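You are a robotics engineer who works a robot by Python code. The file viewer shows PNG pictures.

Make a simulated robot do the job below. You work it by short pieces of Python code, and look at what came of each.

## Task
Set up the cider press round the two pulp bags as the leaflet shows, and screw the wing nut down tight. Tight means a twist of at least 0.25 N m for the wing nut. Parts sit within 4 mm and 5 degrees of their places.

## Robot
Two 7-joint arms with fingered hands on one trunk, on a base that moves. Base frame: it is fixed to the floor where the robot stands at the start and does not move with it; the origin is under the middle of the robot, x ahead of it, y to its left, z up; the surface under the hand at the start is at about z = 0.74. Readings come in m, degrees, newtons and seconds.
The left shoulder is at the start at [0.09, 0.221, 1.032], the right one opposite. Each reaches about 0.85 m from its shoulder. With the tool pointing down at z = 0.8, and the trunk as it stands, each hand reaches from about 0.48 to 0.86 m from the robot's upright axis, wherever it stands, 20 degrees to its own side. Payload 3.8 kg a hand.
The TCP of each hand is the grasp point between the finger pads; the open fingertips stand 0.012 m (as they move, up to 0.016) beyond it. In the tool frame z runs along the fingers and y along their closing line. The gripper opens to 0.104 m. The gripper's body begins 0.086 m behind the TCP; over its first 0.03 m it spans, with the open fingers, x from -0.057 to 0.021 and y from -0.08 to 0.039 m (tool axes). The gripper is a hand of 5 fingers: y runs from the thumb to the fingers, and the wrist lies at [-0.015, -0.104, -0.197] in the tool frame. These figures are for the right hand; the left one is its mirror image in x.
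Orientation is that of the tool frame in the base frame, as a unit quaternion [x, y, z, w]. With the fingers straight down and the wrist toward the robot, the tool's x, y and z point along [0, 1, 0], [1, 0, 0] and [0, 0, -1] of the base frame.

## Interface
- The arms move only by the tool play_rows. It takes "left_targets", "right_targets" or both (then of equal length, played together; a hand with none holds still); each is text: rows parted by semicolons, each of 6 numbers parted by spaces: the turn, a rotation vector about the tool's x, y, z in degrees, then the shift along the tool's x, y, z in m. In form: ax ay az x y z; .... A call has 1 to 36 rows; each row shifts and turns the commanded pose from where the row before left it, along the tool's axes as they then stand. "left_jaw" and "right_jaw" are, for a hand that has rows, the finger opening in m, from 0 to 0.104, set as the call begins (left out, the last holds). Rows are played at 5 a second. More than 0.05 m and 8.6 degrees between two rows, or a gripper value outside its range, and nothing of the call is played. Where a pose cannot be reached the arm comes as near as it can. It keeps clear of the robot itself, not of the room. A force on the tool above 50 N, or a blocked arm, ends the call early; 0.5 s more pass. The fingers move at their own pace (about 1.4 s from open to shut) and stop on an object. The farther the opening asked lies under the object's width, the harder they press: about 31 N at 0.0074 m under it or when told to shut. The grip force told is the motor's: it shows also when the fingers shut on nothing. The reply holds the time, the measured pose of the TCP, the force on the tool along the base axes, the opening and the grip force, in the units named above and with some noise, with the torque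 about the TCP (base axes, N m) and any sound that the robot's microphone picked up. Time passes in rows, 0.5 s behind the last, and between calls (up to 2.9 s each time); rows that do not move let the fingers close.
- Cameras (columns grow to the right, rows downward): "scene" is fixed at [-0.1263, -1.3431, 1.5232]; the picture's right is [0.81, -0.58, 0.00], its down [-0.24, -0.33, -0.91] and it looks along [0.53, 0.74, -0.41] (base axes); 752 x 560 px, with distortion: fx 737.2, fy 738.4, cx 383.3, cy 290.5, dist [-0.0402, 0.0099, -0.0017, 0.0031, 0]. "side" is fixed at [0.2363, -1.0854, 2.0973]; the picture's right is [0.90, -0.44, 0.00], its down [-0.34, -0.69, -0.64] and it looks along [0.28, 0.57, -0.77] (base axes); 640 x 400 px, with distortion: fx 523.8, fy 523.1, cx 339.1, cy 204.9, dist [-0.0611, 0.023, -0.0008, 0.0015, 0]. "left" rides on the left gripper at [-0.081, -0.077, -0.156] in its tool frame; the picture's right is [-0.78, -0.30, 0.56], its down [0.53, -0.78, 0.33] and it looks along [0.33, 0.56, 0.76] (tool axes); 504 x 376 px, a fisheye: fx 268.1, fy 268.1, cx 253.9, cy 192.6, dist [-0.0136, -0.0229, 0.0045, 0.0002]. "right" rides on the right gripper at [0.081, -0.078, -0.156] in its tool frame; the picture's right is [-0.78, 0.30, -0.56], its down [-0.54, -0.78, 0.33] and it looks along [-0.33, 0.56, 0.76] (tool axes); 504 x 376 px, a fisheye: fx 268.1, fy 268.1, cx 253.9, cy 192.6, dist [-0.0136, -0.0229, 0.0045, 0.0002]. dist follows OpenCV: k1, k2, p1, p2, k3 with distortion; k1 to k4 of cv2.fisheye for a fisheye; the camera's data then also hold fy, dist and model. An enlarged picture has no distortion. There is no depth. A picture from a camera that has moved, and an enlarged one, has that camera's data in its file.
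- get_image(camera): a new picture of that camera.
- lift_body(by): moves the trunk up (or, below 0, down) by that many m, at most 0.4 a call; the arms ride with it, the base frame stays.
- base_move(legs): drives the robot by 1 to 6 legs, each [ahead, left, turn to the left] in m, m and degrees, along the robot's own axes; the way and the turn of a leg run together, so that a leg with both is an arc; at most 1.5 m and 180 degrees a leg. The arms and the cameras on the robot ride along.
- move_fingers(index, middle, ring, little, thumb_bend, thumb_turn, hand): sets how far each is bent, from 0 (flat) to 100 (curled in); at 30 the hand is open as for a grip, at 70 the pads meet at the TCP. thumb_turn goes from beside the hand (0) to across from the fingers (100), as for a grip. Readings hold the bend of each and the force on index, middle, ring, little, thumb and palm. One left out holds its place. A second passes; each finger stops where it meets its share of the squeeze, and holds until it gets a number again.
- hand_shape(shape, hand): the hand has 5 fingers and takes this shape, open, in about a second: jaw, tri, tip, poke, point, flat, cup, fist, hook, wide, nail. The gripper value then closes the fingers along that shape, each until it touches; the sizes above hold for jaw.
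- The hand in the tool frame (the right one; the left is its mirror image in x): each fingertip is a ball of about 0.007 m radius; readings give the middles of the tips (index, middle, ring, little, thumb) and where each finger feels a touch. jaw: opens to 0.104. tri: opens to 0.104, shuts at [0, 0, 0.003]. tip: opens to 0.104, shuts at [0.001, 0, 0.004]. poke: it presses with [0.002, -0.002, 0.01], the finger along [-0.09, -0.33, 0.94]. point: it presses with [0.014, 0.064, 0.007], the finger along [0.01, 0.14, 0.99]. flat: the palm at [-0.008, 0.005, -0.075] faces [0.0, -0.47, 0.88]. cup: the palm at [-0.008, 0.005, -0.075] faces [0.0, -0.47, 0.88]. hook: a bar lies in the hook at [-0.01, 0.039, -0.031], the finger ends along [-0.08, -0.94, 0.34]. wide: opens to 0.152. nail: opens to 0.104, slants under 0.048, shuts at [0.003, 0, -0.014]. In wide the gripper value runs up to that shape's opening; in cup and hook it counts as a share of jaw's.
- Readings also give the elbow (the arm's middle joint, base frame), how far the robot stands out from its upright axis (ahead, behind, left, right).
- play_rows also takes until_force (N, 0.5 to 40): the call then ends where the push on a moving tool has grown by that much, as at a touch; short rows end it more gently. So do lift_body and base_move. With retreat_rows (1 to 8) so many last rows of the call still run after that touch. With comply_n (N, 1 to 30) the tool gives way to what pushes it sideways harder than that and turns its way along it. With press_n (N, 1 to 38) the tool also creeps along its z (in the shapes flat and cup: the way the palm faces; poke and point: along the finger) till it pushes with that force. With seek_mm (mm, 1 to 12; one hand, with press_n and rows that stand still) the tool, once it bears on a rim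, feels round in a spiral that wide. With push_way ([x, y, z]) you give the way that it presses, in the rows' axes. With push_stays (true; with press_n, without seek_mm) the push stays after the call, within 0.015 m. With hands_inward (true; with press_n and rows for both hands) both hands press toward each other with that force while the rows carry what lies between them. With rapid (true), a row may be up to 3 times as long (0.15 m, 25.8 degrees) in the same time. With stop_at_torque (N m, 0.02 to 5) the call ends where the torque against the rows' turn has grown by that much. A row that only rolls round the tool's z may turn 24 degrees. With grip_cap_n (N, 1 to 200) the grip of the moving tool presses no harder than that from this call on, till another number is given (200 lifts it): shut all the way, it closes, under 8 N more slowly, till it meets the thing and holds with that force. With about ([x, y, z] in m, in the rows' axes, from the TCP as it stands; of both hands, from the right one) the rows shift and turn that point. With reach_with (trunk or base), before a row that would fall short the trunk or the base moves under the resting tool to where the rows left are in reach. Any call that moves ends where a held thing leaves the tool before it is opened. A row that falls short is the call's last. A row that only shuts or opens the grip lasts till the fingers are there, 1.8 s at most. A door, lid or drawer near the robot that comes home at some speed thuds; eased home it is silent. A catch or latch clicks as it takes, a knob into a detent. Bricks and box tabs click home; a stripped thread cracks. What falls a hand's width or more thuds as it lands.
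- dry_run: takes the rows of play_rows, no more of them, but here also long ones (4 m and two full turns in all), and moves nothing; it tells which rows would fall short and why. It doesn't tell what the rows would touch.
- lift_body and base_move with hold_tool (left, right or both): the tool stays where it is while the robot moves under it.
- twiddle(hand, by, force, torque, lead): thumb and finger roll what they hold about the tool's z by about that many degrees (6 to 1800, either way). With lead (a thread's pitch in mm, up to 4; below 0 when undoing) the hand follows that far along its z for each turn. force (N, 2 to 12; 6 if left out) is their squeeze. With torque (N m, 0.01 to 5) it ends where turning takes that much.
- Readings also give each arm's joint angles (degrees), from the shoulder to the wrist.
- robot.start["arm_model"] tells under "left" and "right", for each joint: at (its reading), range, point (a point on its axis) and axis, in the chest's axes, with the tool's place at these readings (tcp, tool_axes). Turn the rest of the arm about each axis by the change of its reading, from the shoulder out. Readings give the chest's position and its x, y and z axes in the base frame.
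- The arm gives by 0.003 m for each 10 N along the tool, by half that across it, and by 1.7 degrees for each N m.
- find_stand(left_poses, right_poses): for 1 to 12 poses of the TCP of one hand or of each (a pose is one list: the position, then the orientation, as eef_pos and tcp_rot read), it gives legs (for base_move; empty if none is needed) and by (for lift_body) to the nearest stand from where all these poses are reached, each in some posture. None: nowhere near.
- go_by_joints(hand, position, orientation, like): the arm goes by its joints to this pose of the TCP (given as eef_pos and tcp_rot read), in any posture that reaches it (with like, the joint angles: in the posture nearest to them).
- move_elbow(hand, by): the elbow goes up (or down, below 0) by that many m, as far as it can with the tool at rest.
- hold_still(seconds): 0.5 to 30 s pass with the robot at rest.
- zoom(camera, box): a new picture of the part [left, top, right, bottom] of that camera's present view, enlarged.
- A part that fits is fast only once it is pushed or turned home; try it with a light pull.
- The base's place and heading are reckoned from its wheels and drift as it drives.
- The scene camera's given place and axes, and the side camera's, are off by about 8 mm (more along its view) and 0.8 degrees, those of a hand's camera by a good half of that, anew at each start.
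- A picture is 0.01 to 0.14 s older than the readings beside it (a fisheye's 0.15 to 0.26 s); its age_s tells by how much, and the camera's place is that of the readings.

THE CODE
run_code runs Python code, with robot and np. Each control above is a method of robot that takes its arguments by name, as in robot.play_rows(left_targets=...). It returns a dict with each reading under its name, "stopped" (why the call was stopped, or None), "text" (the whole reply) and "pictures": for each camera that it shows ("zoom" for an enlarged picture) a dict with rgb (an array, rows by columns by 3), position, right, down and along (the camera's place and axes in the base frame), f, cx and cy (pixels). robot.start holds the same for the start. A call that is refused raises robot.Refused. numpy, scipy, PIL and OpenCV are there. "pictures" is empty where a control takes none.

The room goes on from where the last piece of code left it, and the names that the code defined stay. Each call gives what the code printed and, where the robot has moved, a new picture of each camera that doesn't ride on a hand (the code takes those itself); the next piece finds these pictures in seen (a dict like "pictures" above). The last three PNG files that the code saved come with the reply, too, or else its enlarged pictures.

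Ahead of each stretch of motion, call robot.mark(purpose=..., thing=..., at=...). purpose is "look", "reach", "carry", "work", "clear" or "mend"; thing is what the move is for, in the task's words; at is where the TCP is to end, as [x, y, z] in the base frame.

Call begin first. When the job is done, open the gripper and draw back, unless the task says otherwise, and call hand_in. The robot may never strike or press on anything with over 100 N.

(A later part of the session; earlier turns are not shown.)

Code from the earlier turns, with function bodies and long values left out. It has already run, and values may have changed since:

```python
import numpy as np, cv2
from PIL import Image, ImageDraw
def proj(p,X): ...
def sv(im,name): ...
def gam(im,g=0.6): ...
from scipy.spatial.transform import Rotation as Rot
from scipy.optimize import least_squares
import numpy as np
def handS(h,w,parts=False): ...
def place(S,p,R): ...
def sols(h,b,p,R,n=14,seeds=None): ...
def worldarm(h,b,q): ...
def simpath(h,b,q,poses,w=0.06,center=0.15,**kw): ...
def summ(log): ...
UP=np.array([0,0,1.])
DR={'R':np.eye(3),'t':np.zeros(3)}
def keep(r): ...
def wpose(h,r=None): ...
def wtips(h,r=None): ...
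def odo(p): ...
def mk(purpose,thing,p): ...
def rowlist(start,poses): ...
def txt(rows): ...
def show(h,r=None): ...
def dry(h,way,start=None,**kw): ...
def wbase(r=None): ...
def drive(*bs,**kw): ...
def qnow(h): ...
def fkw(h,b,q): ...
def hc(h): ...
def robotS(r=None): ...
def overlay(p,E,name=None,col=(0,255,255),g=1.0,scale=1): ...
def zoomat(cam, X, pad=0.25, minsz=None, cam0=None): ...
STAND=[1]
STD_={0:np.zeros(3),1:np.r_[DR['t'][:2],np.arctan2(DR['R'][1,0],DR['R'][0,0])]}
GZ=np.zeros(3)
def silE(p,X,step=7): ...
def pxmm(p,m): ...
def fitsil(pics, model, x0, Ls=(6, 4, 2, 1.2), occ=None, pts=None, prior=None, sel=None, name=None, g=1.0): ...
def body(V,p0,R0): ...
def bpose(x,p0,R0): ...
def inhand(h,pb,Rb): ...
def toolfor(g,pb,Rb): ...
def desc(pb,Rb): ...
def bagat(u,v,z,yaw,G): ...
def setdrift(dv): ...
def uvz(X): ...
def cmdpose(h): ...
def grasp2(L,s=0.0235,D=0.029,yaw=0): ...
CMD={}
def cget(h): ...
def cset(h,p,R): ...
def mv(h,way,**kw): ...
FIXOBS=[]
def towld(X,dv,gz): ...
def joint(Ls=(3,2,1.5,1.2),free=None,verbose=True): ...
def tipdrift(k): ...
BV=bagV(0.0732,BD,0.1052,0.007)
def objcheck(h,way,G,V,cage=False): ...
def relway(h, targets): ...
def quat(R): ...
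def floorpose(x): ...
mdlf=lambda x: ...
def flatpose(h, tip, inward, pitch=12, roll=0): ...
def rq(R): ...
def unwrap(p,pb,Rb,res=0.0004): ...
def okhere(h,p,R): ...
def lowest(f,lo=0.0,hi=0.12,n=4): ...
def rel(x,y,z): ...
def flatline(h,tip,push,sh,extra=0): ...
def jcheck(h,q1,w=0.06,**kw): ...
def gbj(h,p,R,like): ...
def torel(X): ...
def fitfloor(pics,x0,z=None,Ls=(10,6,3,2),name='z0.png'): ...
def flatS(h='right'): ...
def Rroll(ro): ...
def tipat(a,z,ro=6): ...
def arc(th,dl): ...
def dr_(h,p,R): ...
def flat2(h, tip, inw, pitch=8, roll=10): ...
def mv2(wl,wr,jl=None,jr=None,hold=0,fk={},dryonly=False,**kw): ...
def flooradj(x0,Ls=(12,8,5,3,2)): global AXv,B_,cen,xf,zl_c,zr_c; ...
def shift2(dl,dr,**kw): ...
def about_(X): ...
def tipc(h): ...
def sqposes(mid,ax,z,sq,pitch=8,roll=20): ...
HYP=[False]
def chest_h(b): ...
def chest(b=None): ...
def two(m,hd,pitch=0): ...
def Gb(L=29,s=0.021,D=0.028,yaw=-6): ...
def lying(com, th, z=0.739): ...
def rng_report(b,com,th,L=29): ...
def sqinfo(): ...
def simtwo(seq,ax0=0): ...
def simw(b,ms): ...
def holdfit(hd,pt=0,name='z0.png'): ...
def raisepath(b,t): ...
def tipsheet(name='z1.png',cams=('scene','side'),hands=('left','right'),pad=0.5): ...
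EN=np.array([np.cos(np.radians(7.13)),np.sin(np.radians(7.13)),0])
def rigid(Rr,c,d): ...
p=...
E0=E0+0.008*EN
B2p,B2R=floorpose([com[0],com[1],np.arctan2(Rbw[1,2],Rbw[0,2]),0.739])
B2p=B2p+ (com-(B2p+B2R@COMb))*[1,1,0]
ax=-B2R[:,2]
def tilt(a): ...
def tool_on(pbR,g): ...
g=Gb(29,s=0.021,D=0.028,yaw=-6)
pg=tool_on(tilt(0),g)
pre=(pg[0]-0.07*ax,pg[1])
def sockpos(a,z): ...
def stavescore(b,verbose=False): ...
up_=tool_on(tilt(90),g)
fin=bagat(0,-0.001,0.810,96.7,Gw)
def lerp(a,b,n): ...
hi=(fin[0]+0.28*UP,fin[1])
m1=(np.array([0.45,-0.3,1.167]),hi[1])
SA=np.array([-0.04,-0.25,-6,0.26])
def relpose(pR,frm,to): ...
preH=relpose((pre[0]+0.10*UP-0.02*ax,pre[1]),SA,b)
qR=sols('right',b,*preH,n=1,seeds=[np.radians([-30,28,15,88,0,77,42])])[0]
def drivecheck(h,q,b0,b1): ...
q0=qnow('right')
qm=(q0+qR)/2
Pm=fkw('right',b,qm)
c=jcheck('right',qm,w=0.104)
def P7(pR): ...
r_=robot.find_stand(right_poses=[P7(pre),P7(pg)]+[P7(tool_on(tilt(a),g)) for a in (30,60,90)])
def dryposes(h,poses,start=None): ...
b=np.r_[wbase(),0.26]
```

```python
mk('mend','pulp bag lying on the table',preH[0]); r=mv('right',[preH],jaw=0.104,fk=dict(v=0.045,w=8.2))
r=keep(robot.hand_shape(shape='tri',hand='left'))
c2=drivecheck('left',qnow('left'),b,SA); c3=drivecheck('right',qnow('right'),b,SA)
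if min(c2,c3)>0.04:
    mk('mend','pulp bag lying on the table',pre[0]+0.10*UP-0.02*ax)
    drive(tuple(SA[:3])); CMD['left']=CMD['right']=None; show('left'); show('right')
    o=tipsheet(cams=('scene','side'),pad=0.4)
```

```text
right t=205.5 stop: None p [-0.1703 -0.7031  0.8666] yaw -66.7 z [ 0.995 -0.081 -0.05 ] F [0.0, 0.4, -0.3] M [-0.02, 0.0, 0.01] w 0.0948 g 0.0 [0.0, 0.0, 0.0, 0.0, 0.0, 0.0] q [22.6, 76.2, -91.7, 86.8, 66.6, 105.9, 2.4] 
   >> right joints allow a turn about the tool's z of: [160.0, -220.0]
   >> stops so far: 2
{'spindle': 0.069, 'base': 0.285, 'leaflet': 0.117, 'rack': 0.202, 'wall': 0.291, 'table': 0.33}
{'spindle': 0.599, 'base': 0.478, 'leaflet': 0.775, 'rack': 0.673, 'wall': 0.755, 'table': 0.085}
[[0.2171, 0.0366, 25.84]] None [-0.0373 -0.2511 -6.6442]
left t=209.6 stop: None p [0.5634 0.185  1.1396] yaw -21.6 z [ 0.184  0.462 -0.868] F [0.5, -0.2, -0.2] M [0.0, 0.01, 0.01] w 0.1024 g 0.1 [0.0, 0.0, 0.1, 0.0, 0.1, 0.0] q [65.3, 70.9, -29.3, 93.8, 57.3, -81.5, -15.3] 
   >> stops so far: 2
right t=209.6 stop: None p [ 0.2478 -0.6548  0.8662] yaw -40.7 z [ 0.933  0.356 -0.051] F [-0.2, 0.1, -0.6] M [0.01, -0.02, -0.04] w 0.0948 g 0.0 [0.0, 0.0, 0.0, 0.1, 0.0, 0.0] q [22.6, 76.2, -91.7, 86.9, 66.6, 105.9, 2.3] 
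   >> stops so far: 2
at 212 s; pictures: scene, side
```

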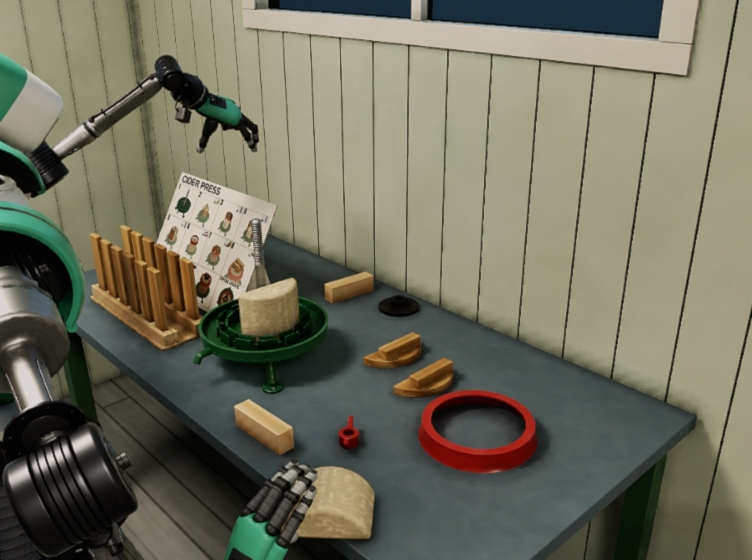

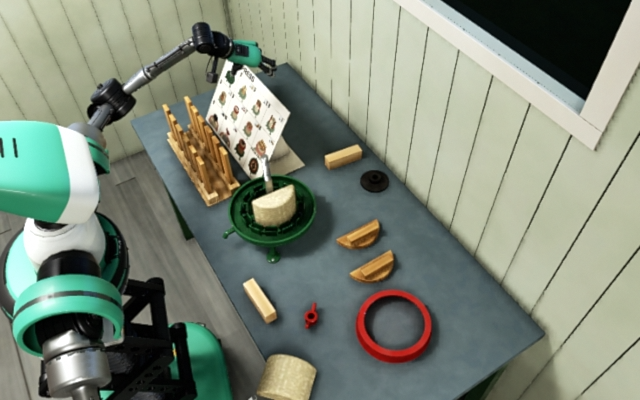

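```python
def tipsheet(items,name='z1.png',pad=0.5):
    ims=[];out=[]
    for c,h,idx in items:
        T=wtips(h)[idx]; p=zoomat(c,T,pad=pad,minsz=None)
        if p is None: continue
        out.append(p); im=np.ascontiguousarray(gam(p['rgb'],0.7).copy())
        for i,u in enumerate(proj(p,T)): cv2.circle(im,(int(round(u[0])),int(round(u[1]))),max(2,int(7*pxmm(p,T[i]))),(255,0,255),1)
        ims.append(im); print(c,h,im.shape,np.round(proj(p,T)).tolist(),'px/mm',pxmm(p,T[0]))
    Hh=max(i.shape[0] for i in ims); sv(np.hstack([cv2.copyMakeBorder(i,0,Hh-i.shape[0],0,0,0) for i in ims]),name); return out
STAND[0]=6; STD_[6]=STD_[5].copy()
o=tipsheet([('scene','left',[0,1,4]),('scene','right',[0,1,2,3])],pad=0.5)
pl_=hc('left'); pr_=hc('right')
im=np.hstack([pl_['rgb'],pr_['rgb']])
Image.fromarray(im).resize((im.shape[1]*3//2,im.shape[0]*3//2)).save('z0.png')
```

```text
scene left (561, 752, 3) [[562.0, 302.0], [560.0, 267.0], [191.0, 302.0]] px/mm 3.1282194956557903
scene right (561, 752, 3) [[309.0, 195.0], [387.0, 221.0], [440.0, 265.0], [448.0, 370.0]] px/mm 5.3019310325447755
at 216 s; pictures: z1.png, z0.png
```

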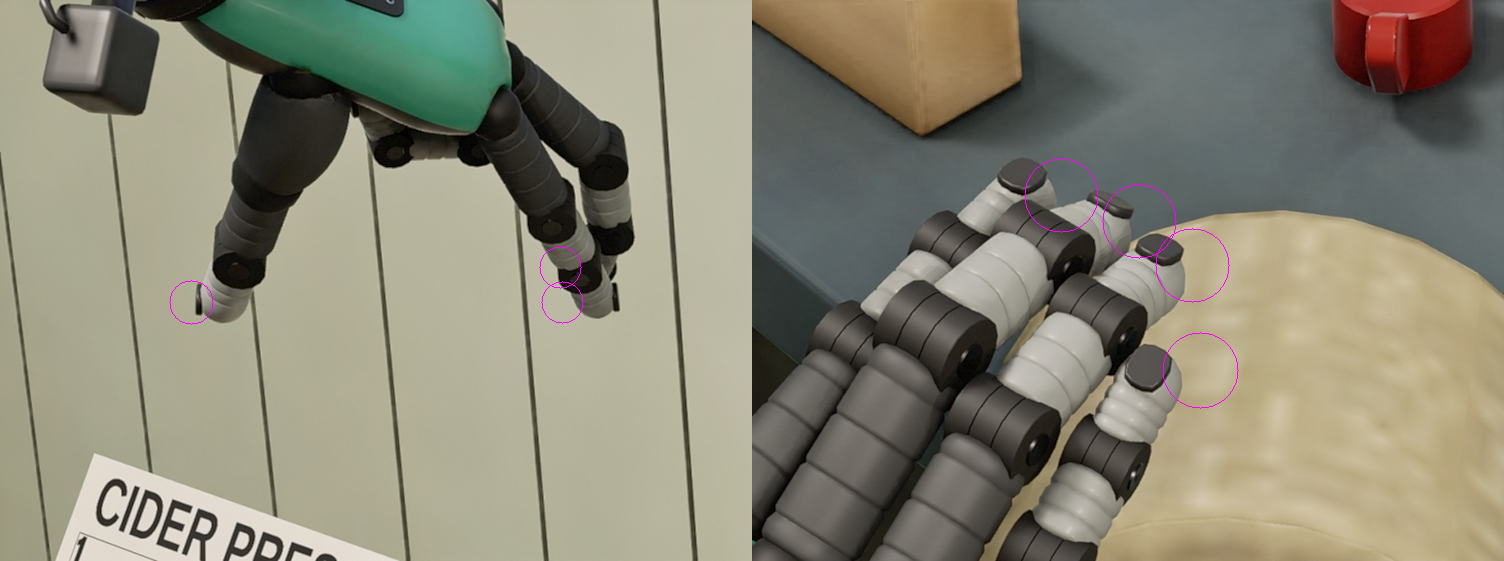

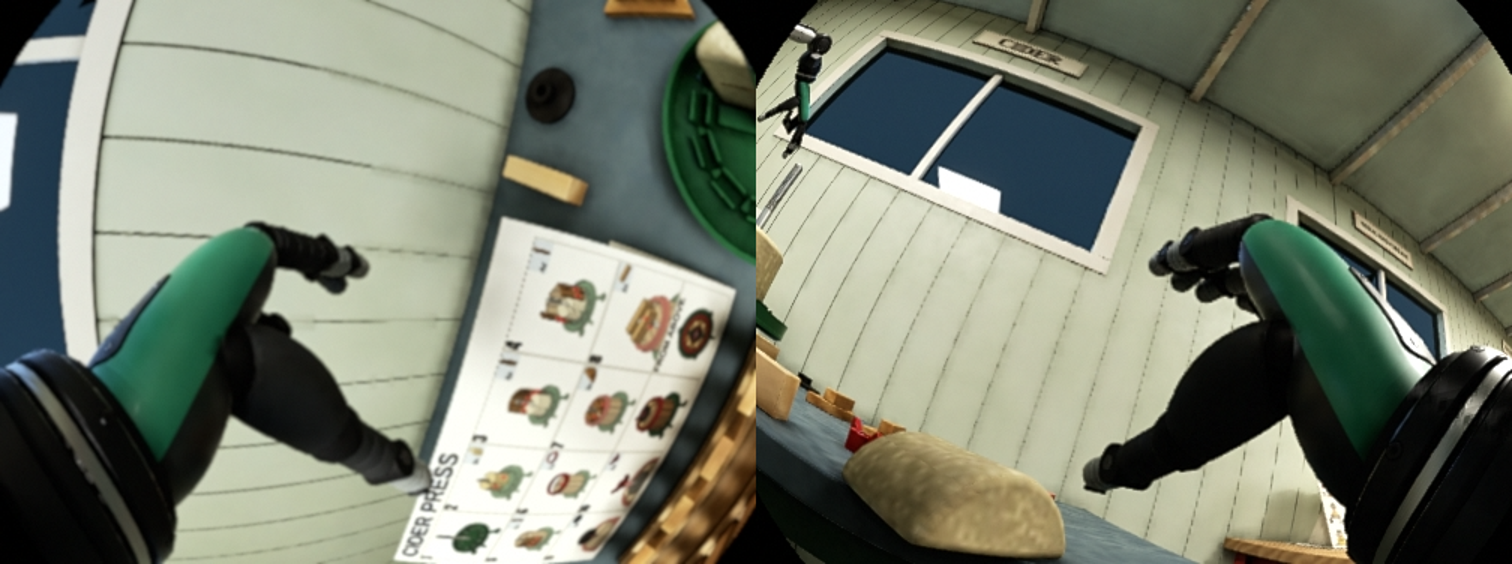

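```python
def rawtips(h): return (wtips(h)-DR['t'])@DR['R']
def addtips(p,h,obs):
    T=rawtips(h)
    for i,uv in obs.items(): FIXOBS.append((STAND[0],p,np.array(uv,float),T[i]))
def tipdrift(k,pr=None):
    f=lambda dv: np.r_[np.concatenate([(proj(p,towld(X,dv,GZ))[0]-uv)/pxmm(p,X) for kk,p,uv,X in FIXOBS if kk==k]),(dv[2]-(STD_[k][2] if pr is None else pr))*20]
    s=least_squares(f,STD_[k],x_scale=0.001); print(np.round(s.fun,1),s.x[:2]*1e3,np.degrees(s.x[2])); return s.x
addtips(o[0],'left',{4:(226,300),0:(598,297)}); addtips(o[1],'right',{0:(270,192),1:(346,228),2:(400,272),3:(396,385)})
STD_[6]=tipdrift(6); setdrift(STD_[6])
o2=tipsheet([('side','left',[0,1,4]),('side','right',[4])],pad=0.5)
```

```text
[ 0.4 -0.7 -0.3  1.  -0.2  1.4 -0.2 -0.1 -0.6  0.   0.9 -1.3 -0.4] [6.6316 0.4812] -0.7688700920710044
side left (397, 640, 3) [[456.0, 218.0], [458.0, 181.0], [184.0, 204.0]] px/mm 2.326560043923834
side right (397, 640, 3) [[320.0, 362.0]] px/mm 2.926777164548258
at 218 s; pictures: z1.png
```

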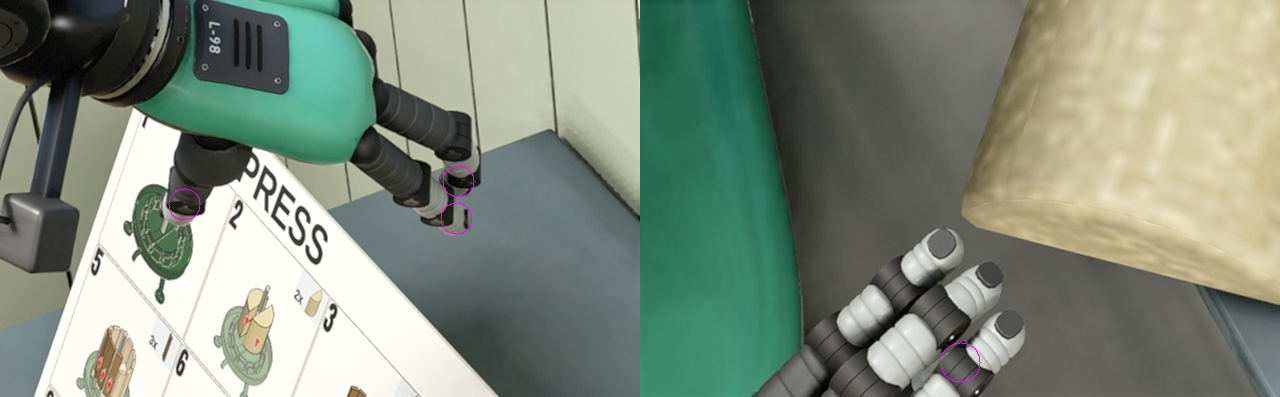

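```python
addtips(o2[0],'left',{4:(178,211),0:(453,221)}); addtips(o2[1],'right',{0:(299,250),1:(343,283),2:(364,332)})
STD_[6]=tipdrift(6); setdrift(STD_[6]); print(wbase())
X=(BV@B2R.T+B2p)[::11]; pics=[zoomat(c,X,pad=0.6) for c in ('scene','side')]
x,stat=fitsil(pics,body(BV,B2p,B2R),np.zeros(6),Ls=(4,2),name='z0.png',occ=robotS()); print(x,stat)
def tabdist(S):
    e=(E0-0.004*EN-S[:,:3])@EN; z=np.abs(S[:,2]-0.724)-0.015
    return np.where((e>0)|(z>0),np.hypot(np.maximum(e,0),np.maximum(z,0)),np.maximum(e,z))-S[:,3]
for s_,D_,L_ in [(0.021,0.028,29),(0.021,0.023,29),(0.024,0.023,29),(0.024,0.021,29),(0.024,0.021,24)]:
    g_=Gb(L_,s=s_,D=D_,yaw=-6); P=tool_on(tilt(0),g_); o_=''
    for w in (0.085,0.058):
        S=handS('right',w,parts=True); o_+=' w%.3f '%w+' '.join('%s %.3f'%(k[:3],tabdist(place(v,*P)).min()) for k,v in S.items() if k in('thumb','little','palm'))
    T_=np.array([[0.006,0.036,0.009],[-0.011,0.036,0.009],[-0.028,0.034,0.005],[0,-0.036,0.007]])@g_[1].T+g_[0]
    print(s_,D_,L_,o_,'depths',np.round(0.105-T_[:,2],3),'lat',np.round(T_[:,1],3))
```

```text
[-0.6 -0.2 -1.2  1.4 -0.4  2.6 -0.2  1.  -0.6  1.2  0.9 -0.1  1.6 -1.9  0.1  0.   1.4 -1.1 -0.3 -0.2  0.  -0.6  0. ] [ 5.1121 -1.2545] -0.7278920748532862
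[-0.0368 -0.2433 -7.8279]
[ 0.0007 -0.0001 -0.0005 -0.0094 -0.0222  0.0037] [(131, 0.27), (126, 0.29)]
0.021 0.028 29  w0.085 lit 0.065 thu 0.004 pal 0.084 w0.058 lit 0.054 thu 0.004 pal 0.084 depths [0.039 0.031 0.019 0.034] lat [ 0.018  0.003 -0.009  0.021]
0.021 0.023 29  w0.085 lit 0.067 thu 0.008 pal 0.087 w0.058 lit 0.055 thu 0.007 pal 0.087 depths [0.034 0.026 0.014 0.029] lat [ 0.018  0.003 -0.009  0.021]
0.024 0.023 29  w0.085 lit 0.068 thu 0.010 pal 0.089 w0.058 lit 0.056 thu 0.009 pal 0.089 depths [0.034 0.026 0.014 0.029] lat [ 0.021  0.006 -0.006  0.024]
0.024 0.021 29  w0.085 lit 0.068 thu 0.012 pal 0.090 w0.058 lit 0.056 thu 0.011 pal 0.090 depths [0.032 0.024 0.012 0.027] lat [ 0.021  0.006 -0.006  0.024]
0.024 0.021 24  w0.085 lit 0.066 thu 0.012 pal 0.084 w0.058 lit 0.055 thu 0.011 pal 0.084 depths [0.032 0.025 0.014 0.027] lat [ 0.022  0.007 -0.007  0.025]
at 221 s; pictures: z0.png
```

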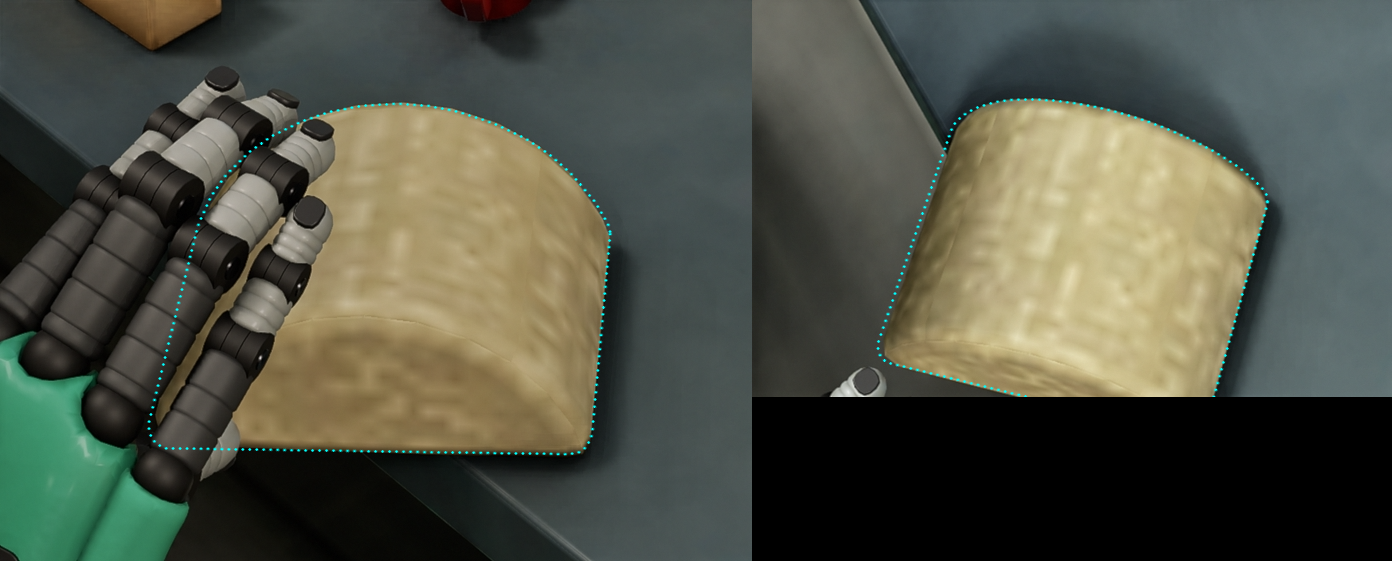

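```python
g=Gb(29,s=0.022,D=0.025,yaw=-6); Gw=(-g[1].T@g[0],g[1].T)
pg=tool_on(tilt(0),g); pre=(pg[0]-0.055*ax,pg[1]); up_=tool_on(tilt(90),g); fin=bagat(0,-0.001,0.810,96.7,Gw); hi=(fin[0]+0.28*UP,fin[1]); m1=(np.array([0.45,-0.3,1.167]),hi[1])
b=np.r_[wbase(),0.26]
def camfore(h,q):
    P_,A_=worldarm(h,b,q); p_,R_=fkw(h,b,q); c=p_+R_@[0.081 if h=='right' else -0.081,-0.078,-0.156]; a_,e_=P_[3],P_[5]; t=np.clip((c-a_)@(e_-a_)/((e_-a_)@(e_-a_)),0,1); return np.linalg.norm(c-a_-t*(e_-a_))
seqA=[pg]+[tool_on(tilt(a),g) for a in np.linspace(0,90,13)[1:]]; seqB=lerp(up_,m1,6)+lerp(m1,hi,4)+lerp(hi,fin,5)
S_=sols('right',b,*pre,n=30); S_=[q for q in S_ if q[5]>0]; S_.sort(key=lambda q:q[2])
for q in S_:
    lg=simpath('right',b,q,seqA+seqB,center=0.05); P_,_=worldarm('right',b,q)
    print(np.round(np.degrees(q)).astype(int),'elbow',np.round(torel(P_[3]),2),'cam %.3f'%camfore('right',q),summ(lg),np.round(np.degrees(lg[12][4])).astype(int))
print(camfore('right',qnow('right')))
```

```text
[  31   52 -108   57   77  113    7] elbow [ 0.12 -0.43  0.99] cam 0.102 err 0.075 marg 0 clear spindle 0.069 @27/28 end [ 112.  -20. -131.   68.  107.  -11.  -19.] [ 107   63 -147  127  164   39 -112]
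[  31   52 -108   57   77  113    7] elbow [ 0.12 -0.43  0.99] cam 0.102 err 0.075 marg 0 clear spindle 0.069 @27/28 end [ 112.  -20. -131.   68.  107.  -11.  -19.] [ 107   63 -147  127  164   39 -112]
[  6  50 -60  57  49 100  14] elbow [ 0.05 -0.43  0.97] cam 0.101 err 0.075 marg 0 clear spindle 0.069 @27/28 end [ 112.  -20. -131.   68.  107.  -11.  -19.] [ 107   63 -147  127  164   39 -112]
[ -5  43 -34  57  32  94  21] elbow [ 0.02 -0.41  0.96] cam 0.099 err 0.000 marg 1 clear spindle 0.073 @27/28 end [ 59. -12. -66.  68.  43. -56. -41.] [ -5  33 -11 128  23 -61 -32]
[ -6  42 -32  57  30  94  22] elbow [ 0.02 -0.41  0.95] cam 0.099 err 0.000 marg 2 clear spindle 0.072 @27/28 end [ 60. -11. -67.  68.  44. -55. -40.] [ -4  36 -13 128  23 -60 -29]
[ -7  41 -30  57  29  94  23] elbow [ 0.01 -0.4   0.95] cam 0.099 err 0.000 marg 3 clear spindle 0.072 @27/28 end [ 61. -11. -68.  68.  45. -54. -39.] [ -3  40 -15 128  23 -58 -25]
[ -8  40 -27  57  26  93  24] elbow [ 0.01 -0.4   0.95] cam 0.098 err 0.000 marg 4 clear spindle 0.072 @27/28 end [ 63. -10. -70.  68.  46. -53. -37.] [ -1  45 -19 128  23 -56 -20]
[ -8  39 -24  57  23  92  25] elbow [ 0.01 -0.39  0.95] cam 0.097 err 0.000 marg 4 clear spindle 0.072 @27/28 end [ 64. -10. -72.  68.  48. -52. -36.] [  2  50 -23 128  23 -54 -14]
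[-10  34 -14  57  14  91  29] elbow [-0.   -0.38  0.94] cam 0.095 err 0.000 marg 6 clear spindle 0.071 @27/28 end [ 67.  -9. -76.  68.  51. -50. -34.] [ 11  60 -34 128  22 -51  -3]
[ -9  14  21  57 -21  92  47] elbow [-0.01 -0.3   0.9 ] cam 0.082 err 0.000 marg 9 clear spindle 0.071 @27/28 end [ 73.  -8. -82.  68.  56. -46. -30.] [ 30  68 -56 128  20 -47  11]
[ -3   4  40  57 -42  97  56] elbow [ 0.02 -0.26  0.89] cam 0.070 err 0.000 marg 0 clear spindle 0.073 @27/28 end [  59.  -12.  -65.   68. -138.   56.  139.] [  -8   15   -3  128 -160   67  131]
[  1   0  50  57 -51 101  60] elbow [ 0.03 -0.24  0.89] cam 0.064 err 0.000 marg 0 clear spindle 0.073 @27/28 end [  59.  -12.  -65.   68. -138.   56.  139.] [  -8    2    2  128 -163   71  119]
[  9  -5  66  57 -66 108  64] elbow [ 0.06 -0.22  0.89] cam 0.056 err 0.000 marg 0 clear spindle 0.073 @27/28 end [  59.  -12.  -65.   68. -138.   56.  139.] [  -8   -2    3  128 -164   71  116]
0.10533503761539156
at 221 s; pictures: none, as the robot has not moved
```

```python
print(pre[0],pg[0],cget('right')[0])
way=[(pre[0]+0.03*UP-0.012*ax,pre[1]),pre]; print(dryposes('right',way))
mk('mend','pulp bag lying on the table',pre[0]); r=mv('right',way,jaw=0.088,fk=dict(v=0.025))
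q=qnow('right'); P_,_=worldarm('right',b,q); print(P_[3])
if np.degrees(q[2])<-35:
    r=keep(robot.move_elbow(hand='right',by=float(np.clip(0.938-P_[3][2],-0.12,0)))); CMD['right']=None; show('right')
o2=tipsheet([('scene','right',[0,1,2,4]),('side','right',[0,1,2])],pad=0.5)
X=(BV@B2R.T+B2p)[::11]; p=zoomat('right',X,pad=0.5); sv(overlay(p,np.c_[silE(p,BV@B2R.T+B2p)]),'z0.png')
```

```text
[ 0.2684 -0.6262  0.7665] [ 0.3036 -0.584   0.7665] [ 0.2378 -0.6529  0.8666]
(2, ['every row is in reach'])
right t=226.7 stop: None p [ 0.2675 -0.6253  0.7666] yaw -39.0 z [ 0.931  0.362 -0.05 ] F [-0.3, -0.4, -0.4] M [-0.01, -0.04, -0.03] w 0.0875 g 0.1 [0.0, 0.0, 0.1, 0.0, 0.1, 0.0] q [21.0, 52.3, -89.4, 56.2, 66.2, 108.0, 9.2] 
   >> right joints allow a turn about the tool's z of: [170.0, -160.0]
   >> stops so far: 2
[-0.005  -0.6857  0.9892]
right t=228.7 stop: None p [ 0.2673 -0.6253  0.7667] yaw -38.1 z [ 0.93   0.364 -0.052] F [0.8, 0.4, 0.1] M [-0.01, 0.0, -0.03] w 0.0877 g 0.1 [0.0, 0.0, 0.0, 0.0, 0.0, 0.0] q [-9.7, 35.5, -17.3, 56.3, 17.6, 91.3, 27.6] 
   >> stops so far: 2
scene right (561, 752, 3) [[319.0, 150.0], [388.0, 187.0], [437.0, 227.0], [317.0, 541.0]] px/mm 4.896251816649121
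side right (397, 640, 3) [[292.0, 272.0], [327.0, 308.0], [348.0, 347.0]] px/mm 2.8570560112295578
Traceback (most recent call last):
  File "code143", line 8, in <module>
    X=(BV@B2R.T+B2p)[::11]; p=zoomat('right',X,pad=0.5); sv(overlay(p,np.c_[silE(p,BV@B2R.T+B2p)]),'z0.png')
                                                                      ~~~~~^^^^^^^^^^^^^^^^^^^^^^
ValueError: all the input array dimensions except for the concatenation axis must match exactly, but along dimension 0, the array at index 0 has size 103 and the array at index 1 has size 3
at 229 s; pictures: scene, side, z1.png
```

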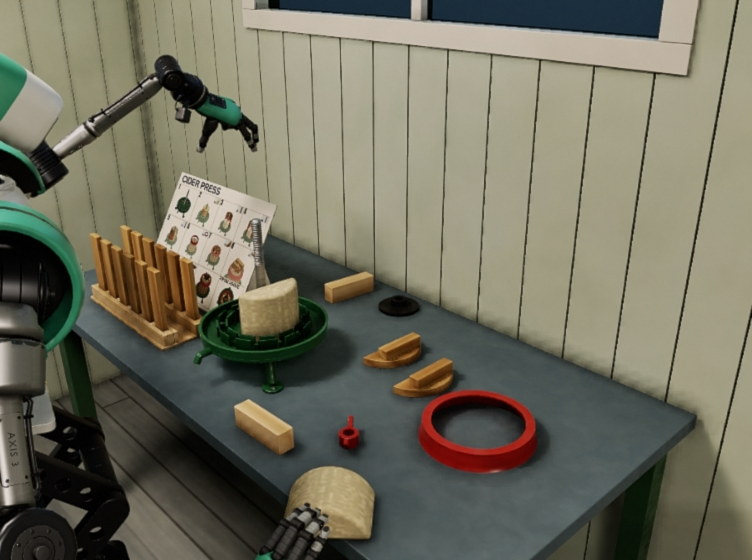

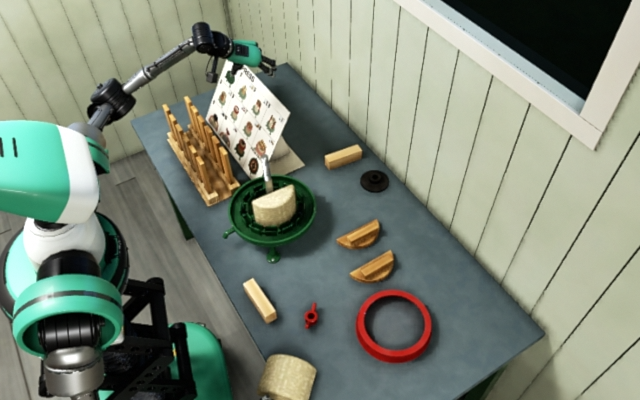

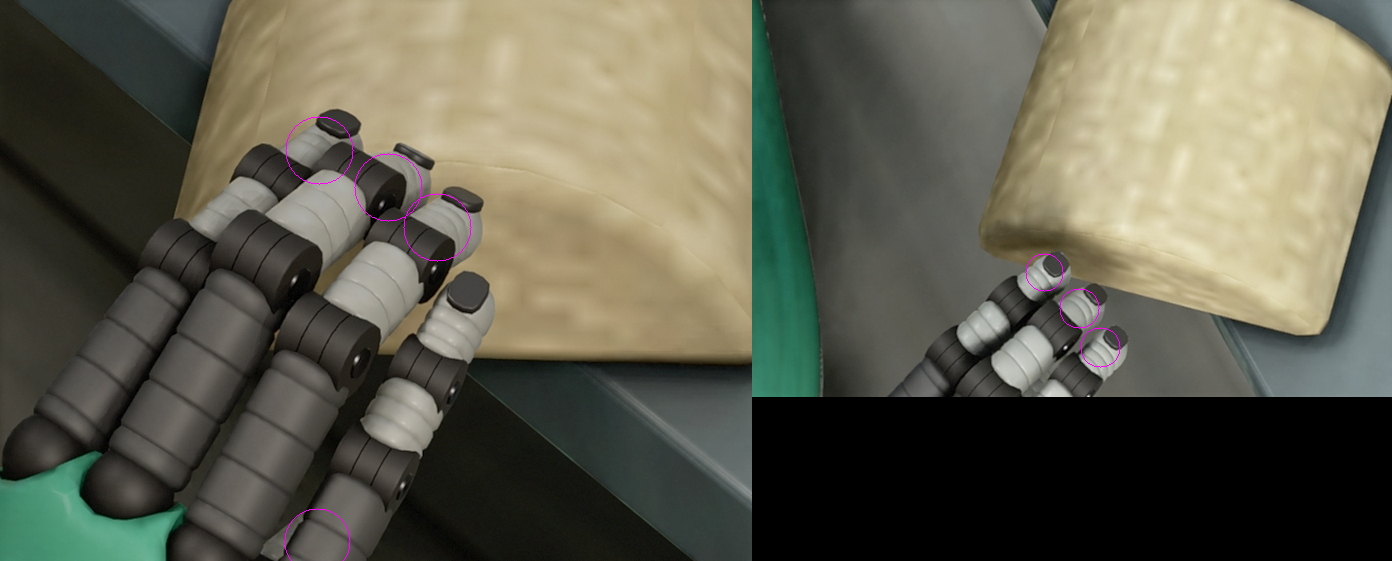

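```python
off=np.array([-0.0018,0,0])
tgt=(pg[0]+off,pg[1])
mk('mend','pulp bag lying on the table',tgt[0]); r=mv('right',[tgt],fk=dict(v=0.01),until_force=3.0)
print(r['right_finger forces'])
T=wtips('right'); print((T-B2p)@B2R)
p=zoomat('right',np.vstack([T,(BV@B2R.T+B2p)[::11]]),pad=0.3); im=np.ascontiguousarray(gam(p['rgb'],0.5).copy())
for u in proj(p,np.array([E0-0.004*EN+s*np.cross(EN,UP)+dz*UP for s in np.arange(0.6,0.9,0.005) for dz in (-0.004,-0.03)])): cv2.circle(im,(int(u[0]),int(u[1])),1,(255,255,0),-1)
sv(cv2.resize(im,None,fx=1.5,fy=1.5),'z0.png')
o2=tipsheet([('scene','right',[0,1,2,4]),('side','right',[0,1,2])],pad=0.5)
```

```text
right t=231.5 stop: None p [ 0.3021 -0.5854  0.7672] yaw -39.0 z [ 0.931  0.361 -0.051] F [0.0, -0.7, 0.0] M [-0.01, -0.02, 0.01] w 0.0877 g 0.1 [0.0, 0.1, 0.0, 0.0, 0.1, 0.0] q [-7.6, 32.3, -19.1, 60.4, 16.0, 85.6, 23.9] 
   >> right joints allow a turn about the tool's z of: [110.0, -360.0]
   >> stops so far: 2
[0.0, 0.1, 0.0, 0.0, 0.1, 0.0]
[[ 0.0944  0.0208  0.0758]
 [ 0.0924  0.0053  0.084 ]
 [ 0.0922 -0.0061  0.0948]
 [ 0.0909 -0.012   0.117 ]
 [-0.0088  0.0259  0.0793]]
scene right (561, 752, 3) [[324.0, 96.0], [389.0, 130.0], [435.0, 165.0], [321.0, 467.0]] px/mm 4.559344949013443
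side right (397, 640, 3) [[294.0, 199.0], [329.0, 233.0], [350.0, 270.0]] px/mm 2.7846593058671987
at 232 s; pictures: scene, side, z0.png, z1.png
```

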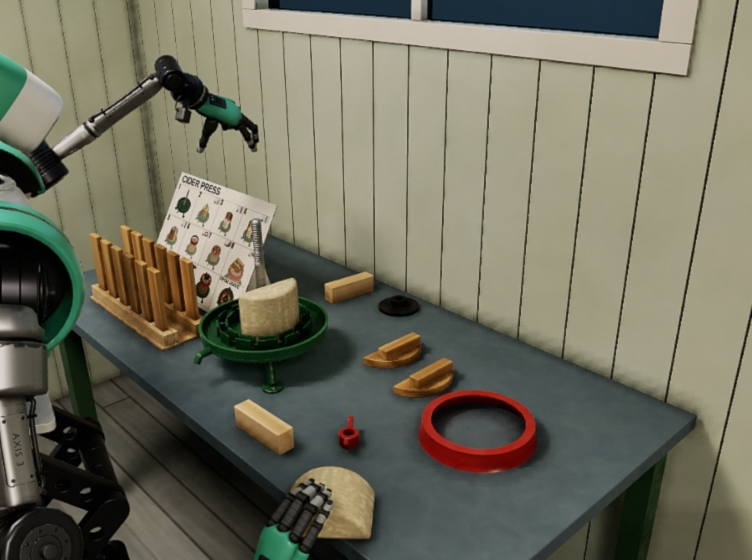

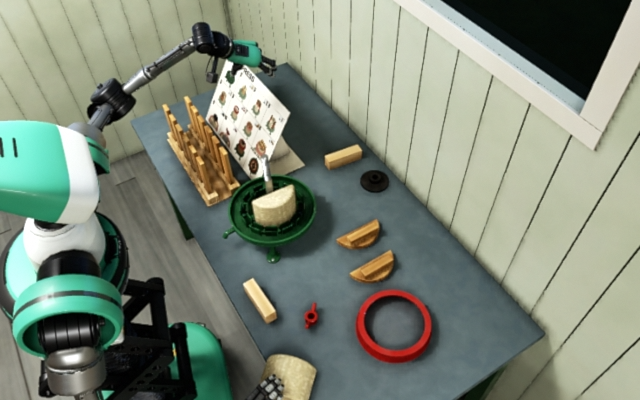

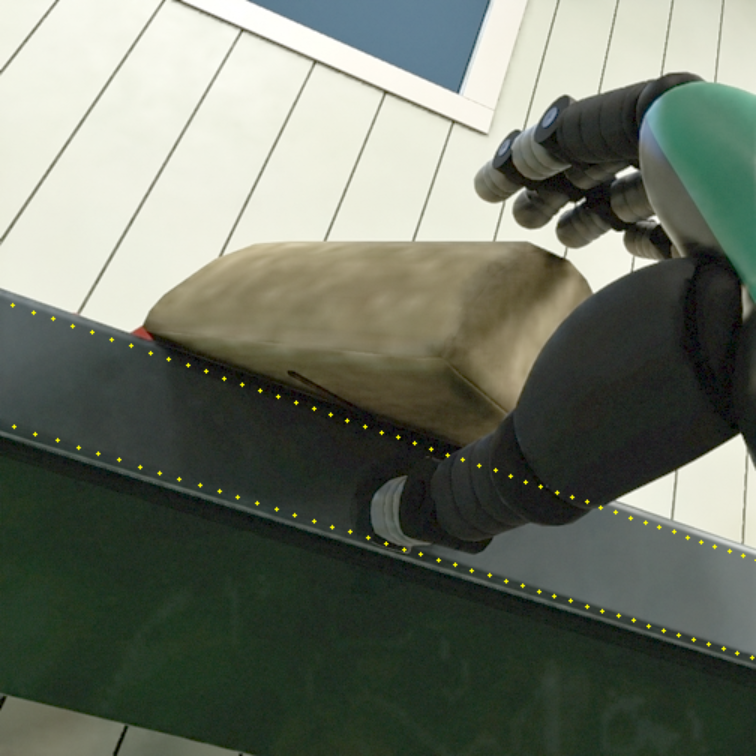

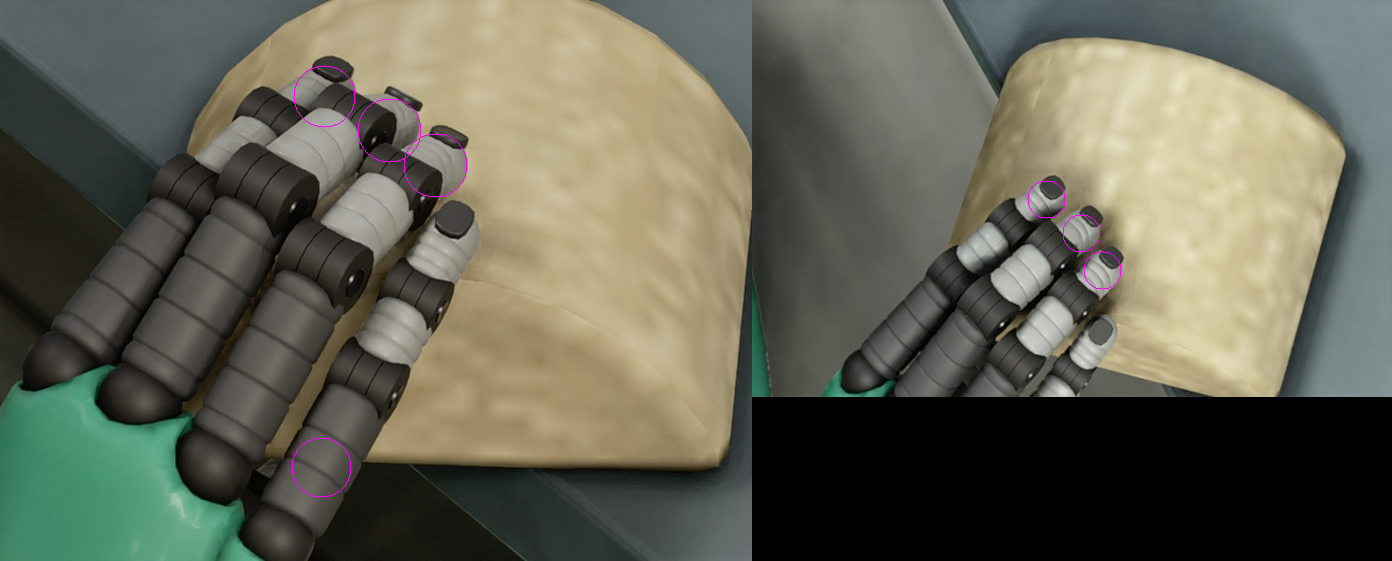

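```python
p_,R_=cget('right'); r=mv('right',[(p_+0.003*UP,R_)],jaw=0.072,fk=dict(v=0.003),hold=1)
print((wtips('right')-B2p)@B2R, r['right_finger forces'])
r=keep(robot.move_fingers(index=70,middle=70,ring=70,thumb_bend=70,hand='right')); show('right',r); print(r['right_bend'],(wtips('right')-B2p)@B2R)
X=(BV@B2R.T+B2p)[::11]; pics=[zoomat(c,X,pad=0.6) for c in ('scene','side')]
x,stat=fitsil(pics,body(BV,B2p,B2R),np.zeros(6),Ls=(4,2),name='z0.png',occ=robotS()); print(x,stat)
```

```text
right t=233.0 stop: None p [ 0.3009 -0.5836  0.7701] yaw -39.0 z [ 0.931  0.362 -0.05 ] F [0.0, -0.2, -1.0] M [0.01, -0.04, -0.01] w 0.0726 g 0.0 [0.1, 0.1, 0.0, 0.0, 0.1, 0.0] q [-8.4, 32.7, -18.8, 61.8, 16.2, 85.0, 23.6] 
   >> right joints allow a turn about the tool's z of: [110.0, -360.0]
   >> stops so far: 2
[[ 0.0898  0.0231  0.0747]
 [ 0.0875  0.008   0.0833]
 [ 0.0873 -0.0028  0.0941]
 [ 0.0875 -0.0116  0.1137]
 [ 0.0022  0.0274  0.0784]] [0.1, 0.1, 0.0, 0.0, 0.1, 0.0]
right t=234.3 stop: None p [ 0.2993 -0.5821  0.7688] yaw -39.5 z [ 0.931  0.361 -0.044] F [-2.8, 1.3, 0.3] M [-0.2, -0.28, 0.01] w 0.0463 g 22.3 [5.4, 7.1, 8.8, 0.1, 23.1, 0.1] q [-8.1, 32.6, -18.9, 61.3, 16.0, 85.7, 23.4] 
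   >> left_mean force: [-0.22, -0.02, -0.02]
   >> right_mean force: [-1.03, 0.21, -0.23]
   >> right_touch: [[0.0088, 0.0263, 0.0086], [-0.0151, 0.0333, 0.0115], [-0.0341, 0.0351, 0.0042], -, [0.0002, -0.0256, 0.0065]]
   >> stops so far: 2
[48.0, 43.0, 44.0, 43.0, 35.0, 100.0] [[ 0.076   0.0284  0.0701]
 [ 0.0813  0.0056  0.0795]
 [ 0.0799 -0.0094  0.0944]
 [ 0.0846 -0.0112  0.1143]
 [ 0.015   0.0264  0.0765]]
[ 0.0069  0.0008  0.0061  0.0319 -0.0444 -0.0244] [(145, 0.28), (78, 0.25)]
at 234 s; pictures: scene, side, z0.png
```

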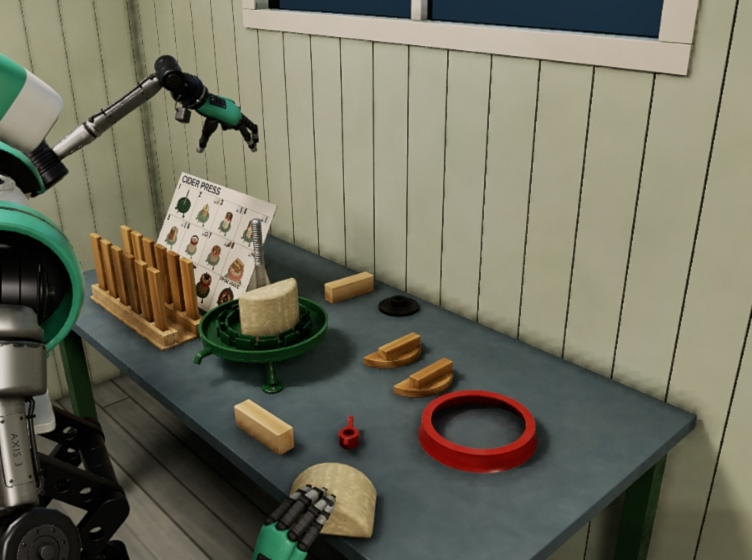

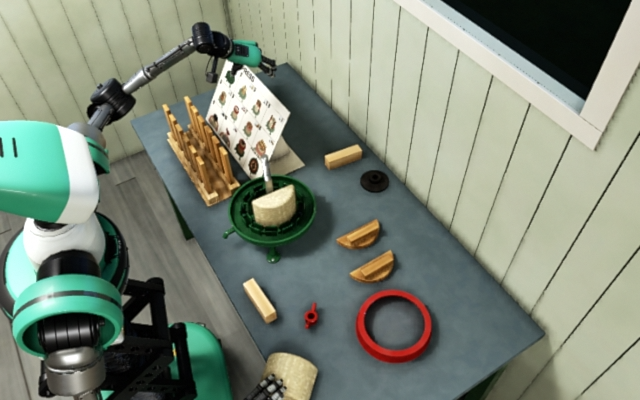

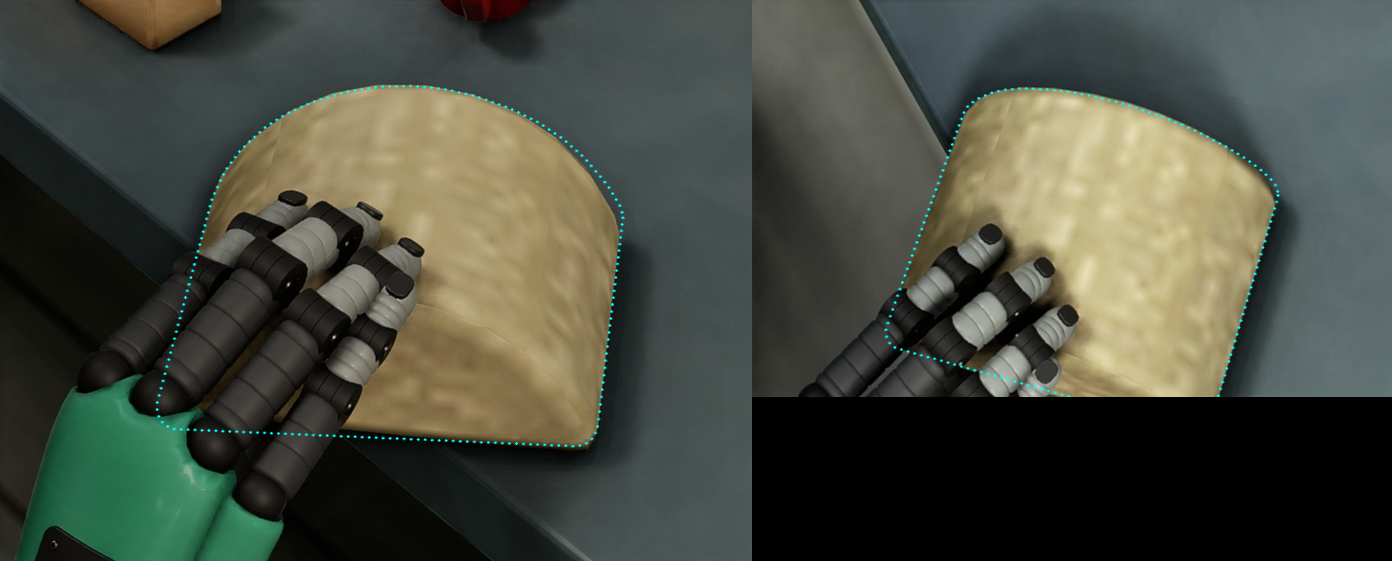

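```python
pbw,Rbw=bpose(x,B2p,B2R); print('lowest',(BV@Rbw.T+pbw)[:,2].min())
Gn=inhand('right',pbw,Rbw); pm,Rm_=wpose('right'); pc,Rc=cget('right')
piv=np.array([0.021,0,0.006]); c0=pbw+Rbw@piv; ax=-Rbw[:,2]*[1,1,0]; ax/=np.linalg.norm(ax); lat=np.cross(UP,ax)
Rly=np.c_[UP,np.cross(-ax,UP),-ax]; corr0=Rot.from_matrix(Rbw@Rly.T).as_rotvec()
way=[]
for a in np.linspace(0,90,13)[1:]:
    R_=Rot.from_rotvec(np.radians(a)*lat).as_matrix()@Rot.from_rotvec(corr0*max(0,1-a/30)).as_matrix()@Rly
    p_=c0+0.006*np.radians(a)*ax-R_@piv; p_[2]+=0.7392-(BV@R_.T+p_)[:,2].min(); way.append(toolfor(Gn,p_,R_))
upB=(p_,R_); print(upB[0])
way=relway('right',way); print(dryposes('right',way))
mk('mend','pulp bag, stood upright on the table',way[-1][0])
r=mv('right',way,fk=dict(v=0.015,w=6),hold=1)
X=(BV@upB[1].T+upB[0])[::11]; pics=[zoomat(c,X,pad=0.6) for c in ('scene','side')]
x,stat=fitsil(pics,body(BV,*upB),np.zeros(6),Ls=(10,6,4,2),name='z0.png',occ=robotS()); print(x,stat)
pbw,Rbw=bpose(x,*upB); print(desc(pbw,Rbw),(wtips('right')-pbw)@Rbw)
```

```text
lowest 0.7390103774210951
[ 0.3661 -0.5497  0.7392]
(12, ['every row is in reach'])
right t=238.2 stop: None p [ 0.3739 -0.5005  0.824 ] yaw 41.9 z [ 0.274 -0.383 -0.882] F [0.4, -2.3, -1.2] M [0.06, -0.03, -0.02] w 0.0453 g 20.8 [5.7, 6.7, 7.6, 0.0, 21.6, 0.0] q [13.1, 54.3, -32.8, 127.0, 24.0, -59.7, -6.1] 
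   >> right_touch: [[0.009, 0.0277, 0.0088], [-0.0145, 0.0343, 0.0113], [-0.0358, 0.0349, 0.0042], -, [0.0004, -0.022, 0.0054]]
   >> right joints allow a turn about the tool's z of: [130.0, -220.0]
   >> stops so far: 2
[-0.0022  0.0004  0.0022 -0.013  -0.0026 -0.1691] [(173, 0.39), (97, 0.25)]
p [ 0.3639 -0.5493  0.7414] yaw 39.14 tilt [-0.09  0.76] [[ 0.0696  0.0378  0.0696]
 [ 0.0781  0.0146  0.0788]
 [ 0.0782 -0.0024  0.0935]
 [ 0.0847 -0.0023  0.1141]
 [ 0.0104  0.0275  0.0796]]
at 238 s; pictures: scene, side, z0.png
```

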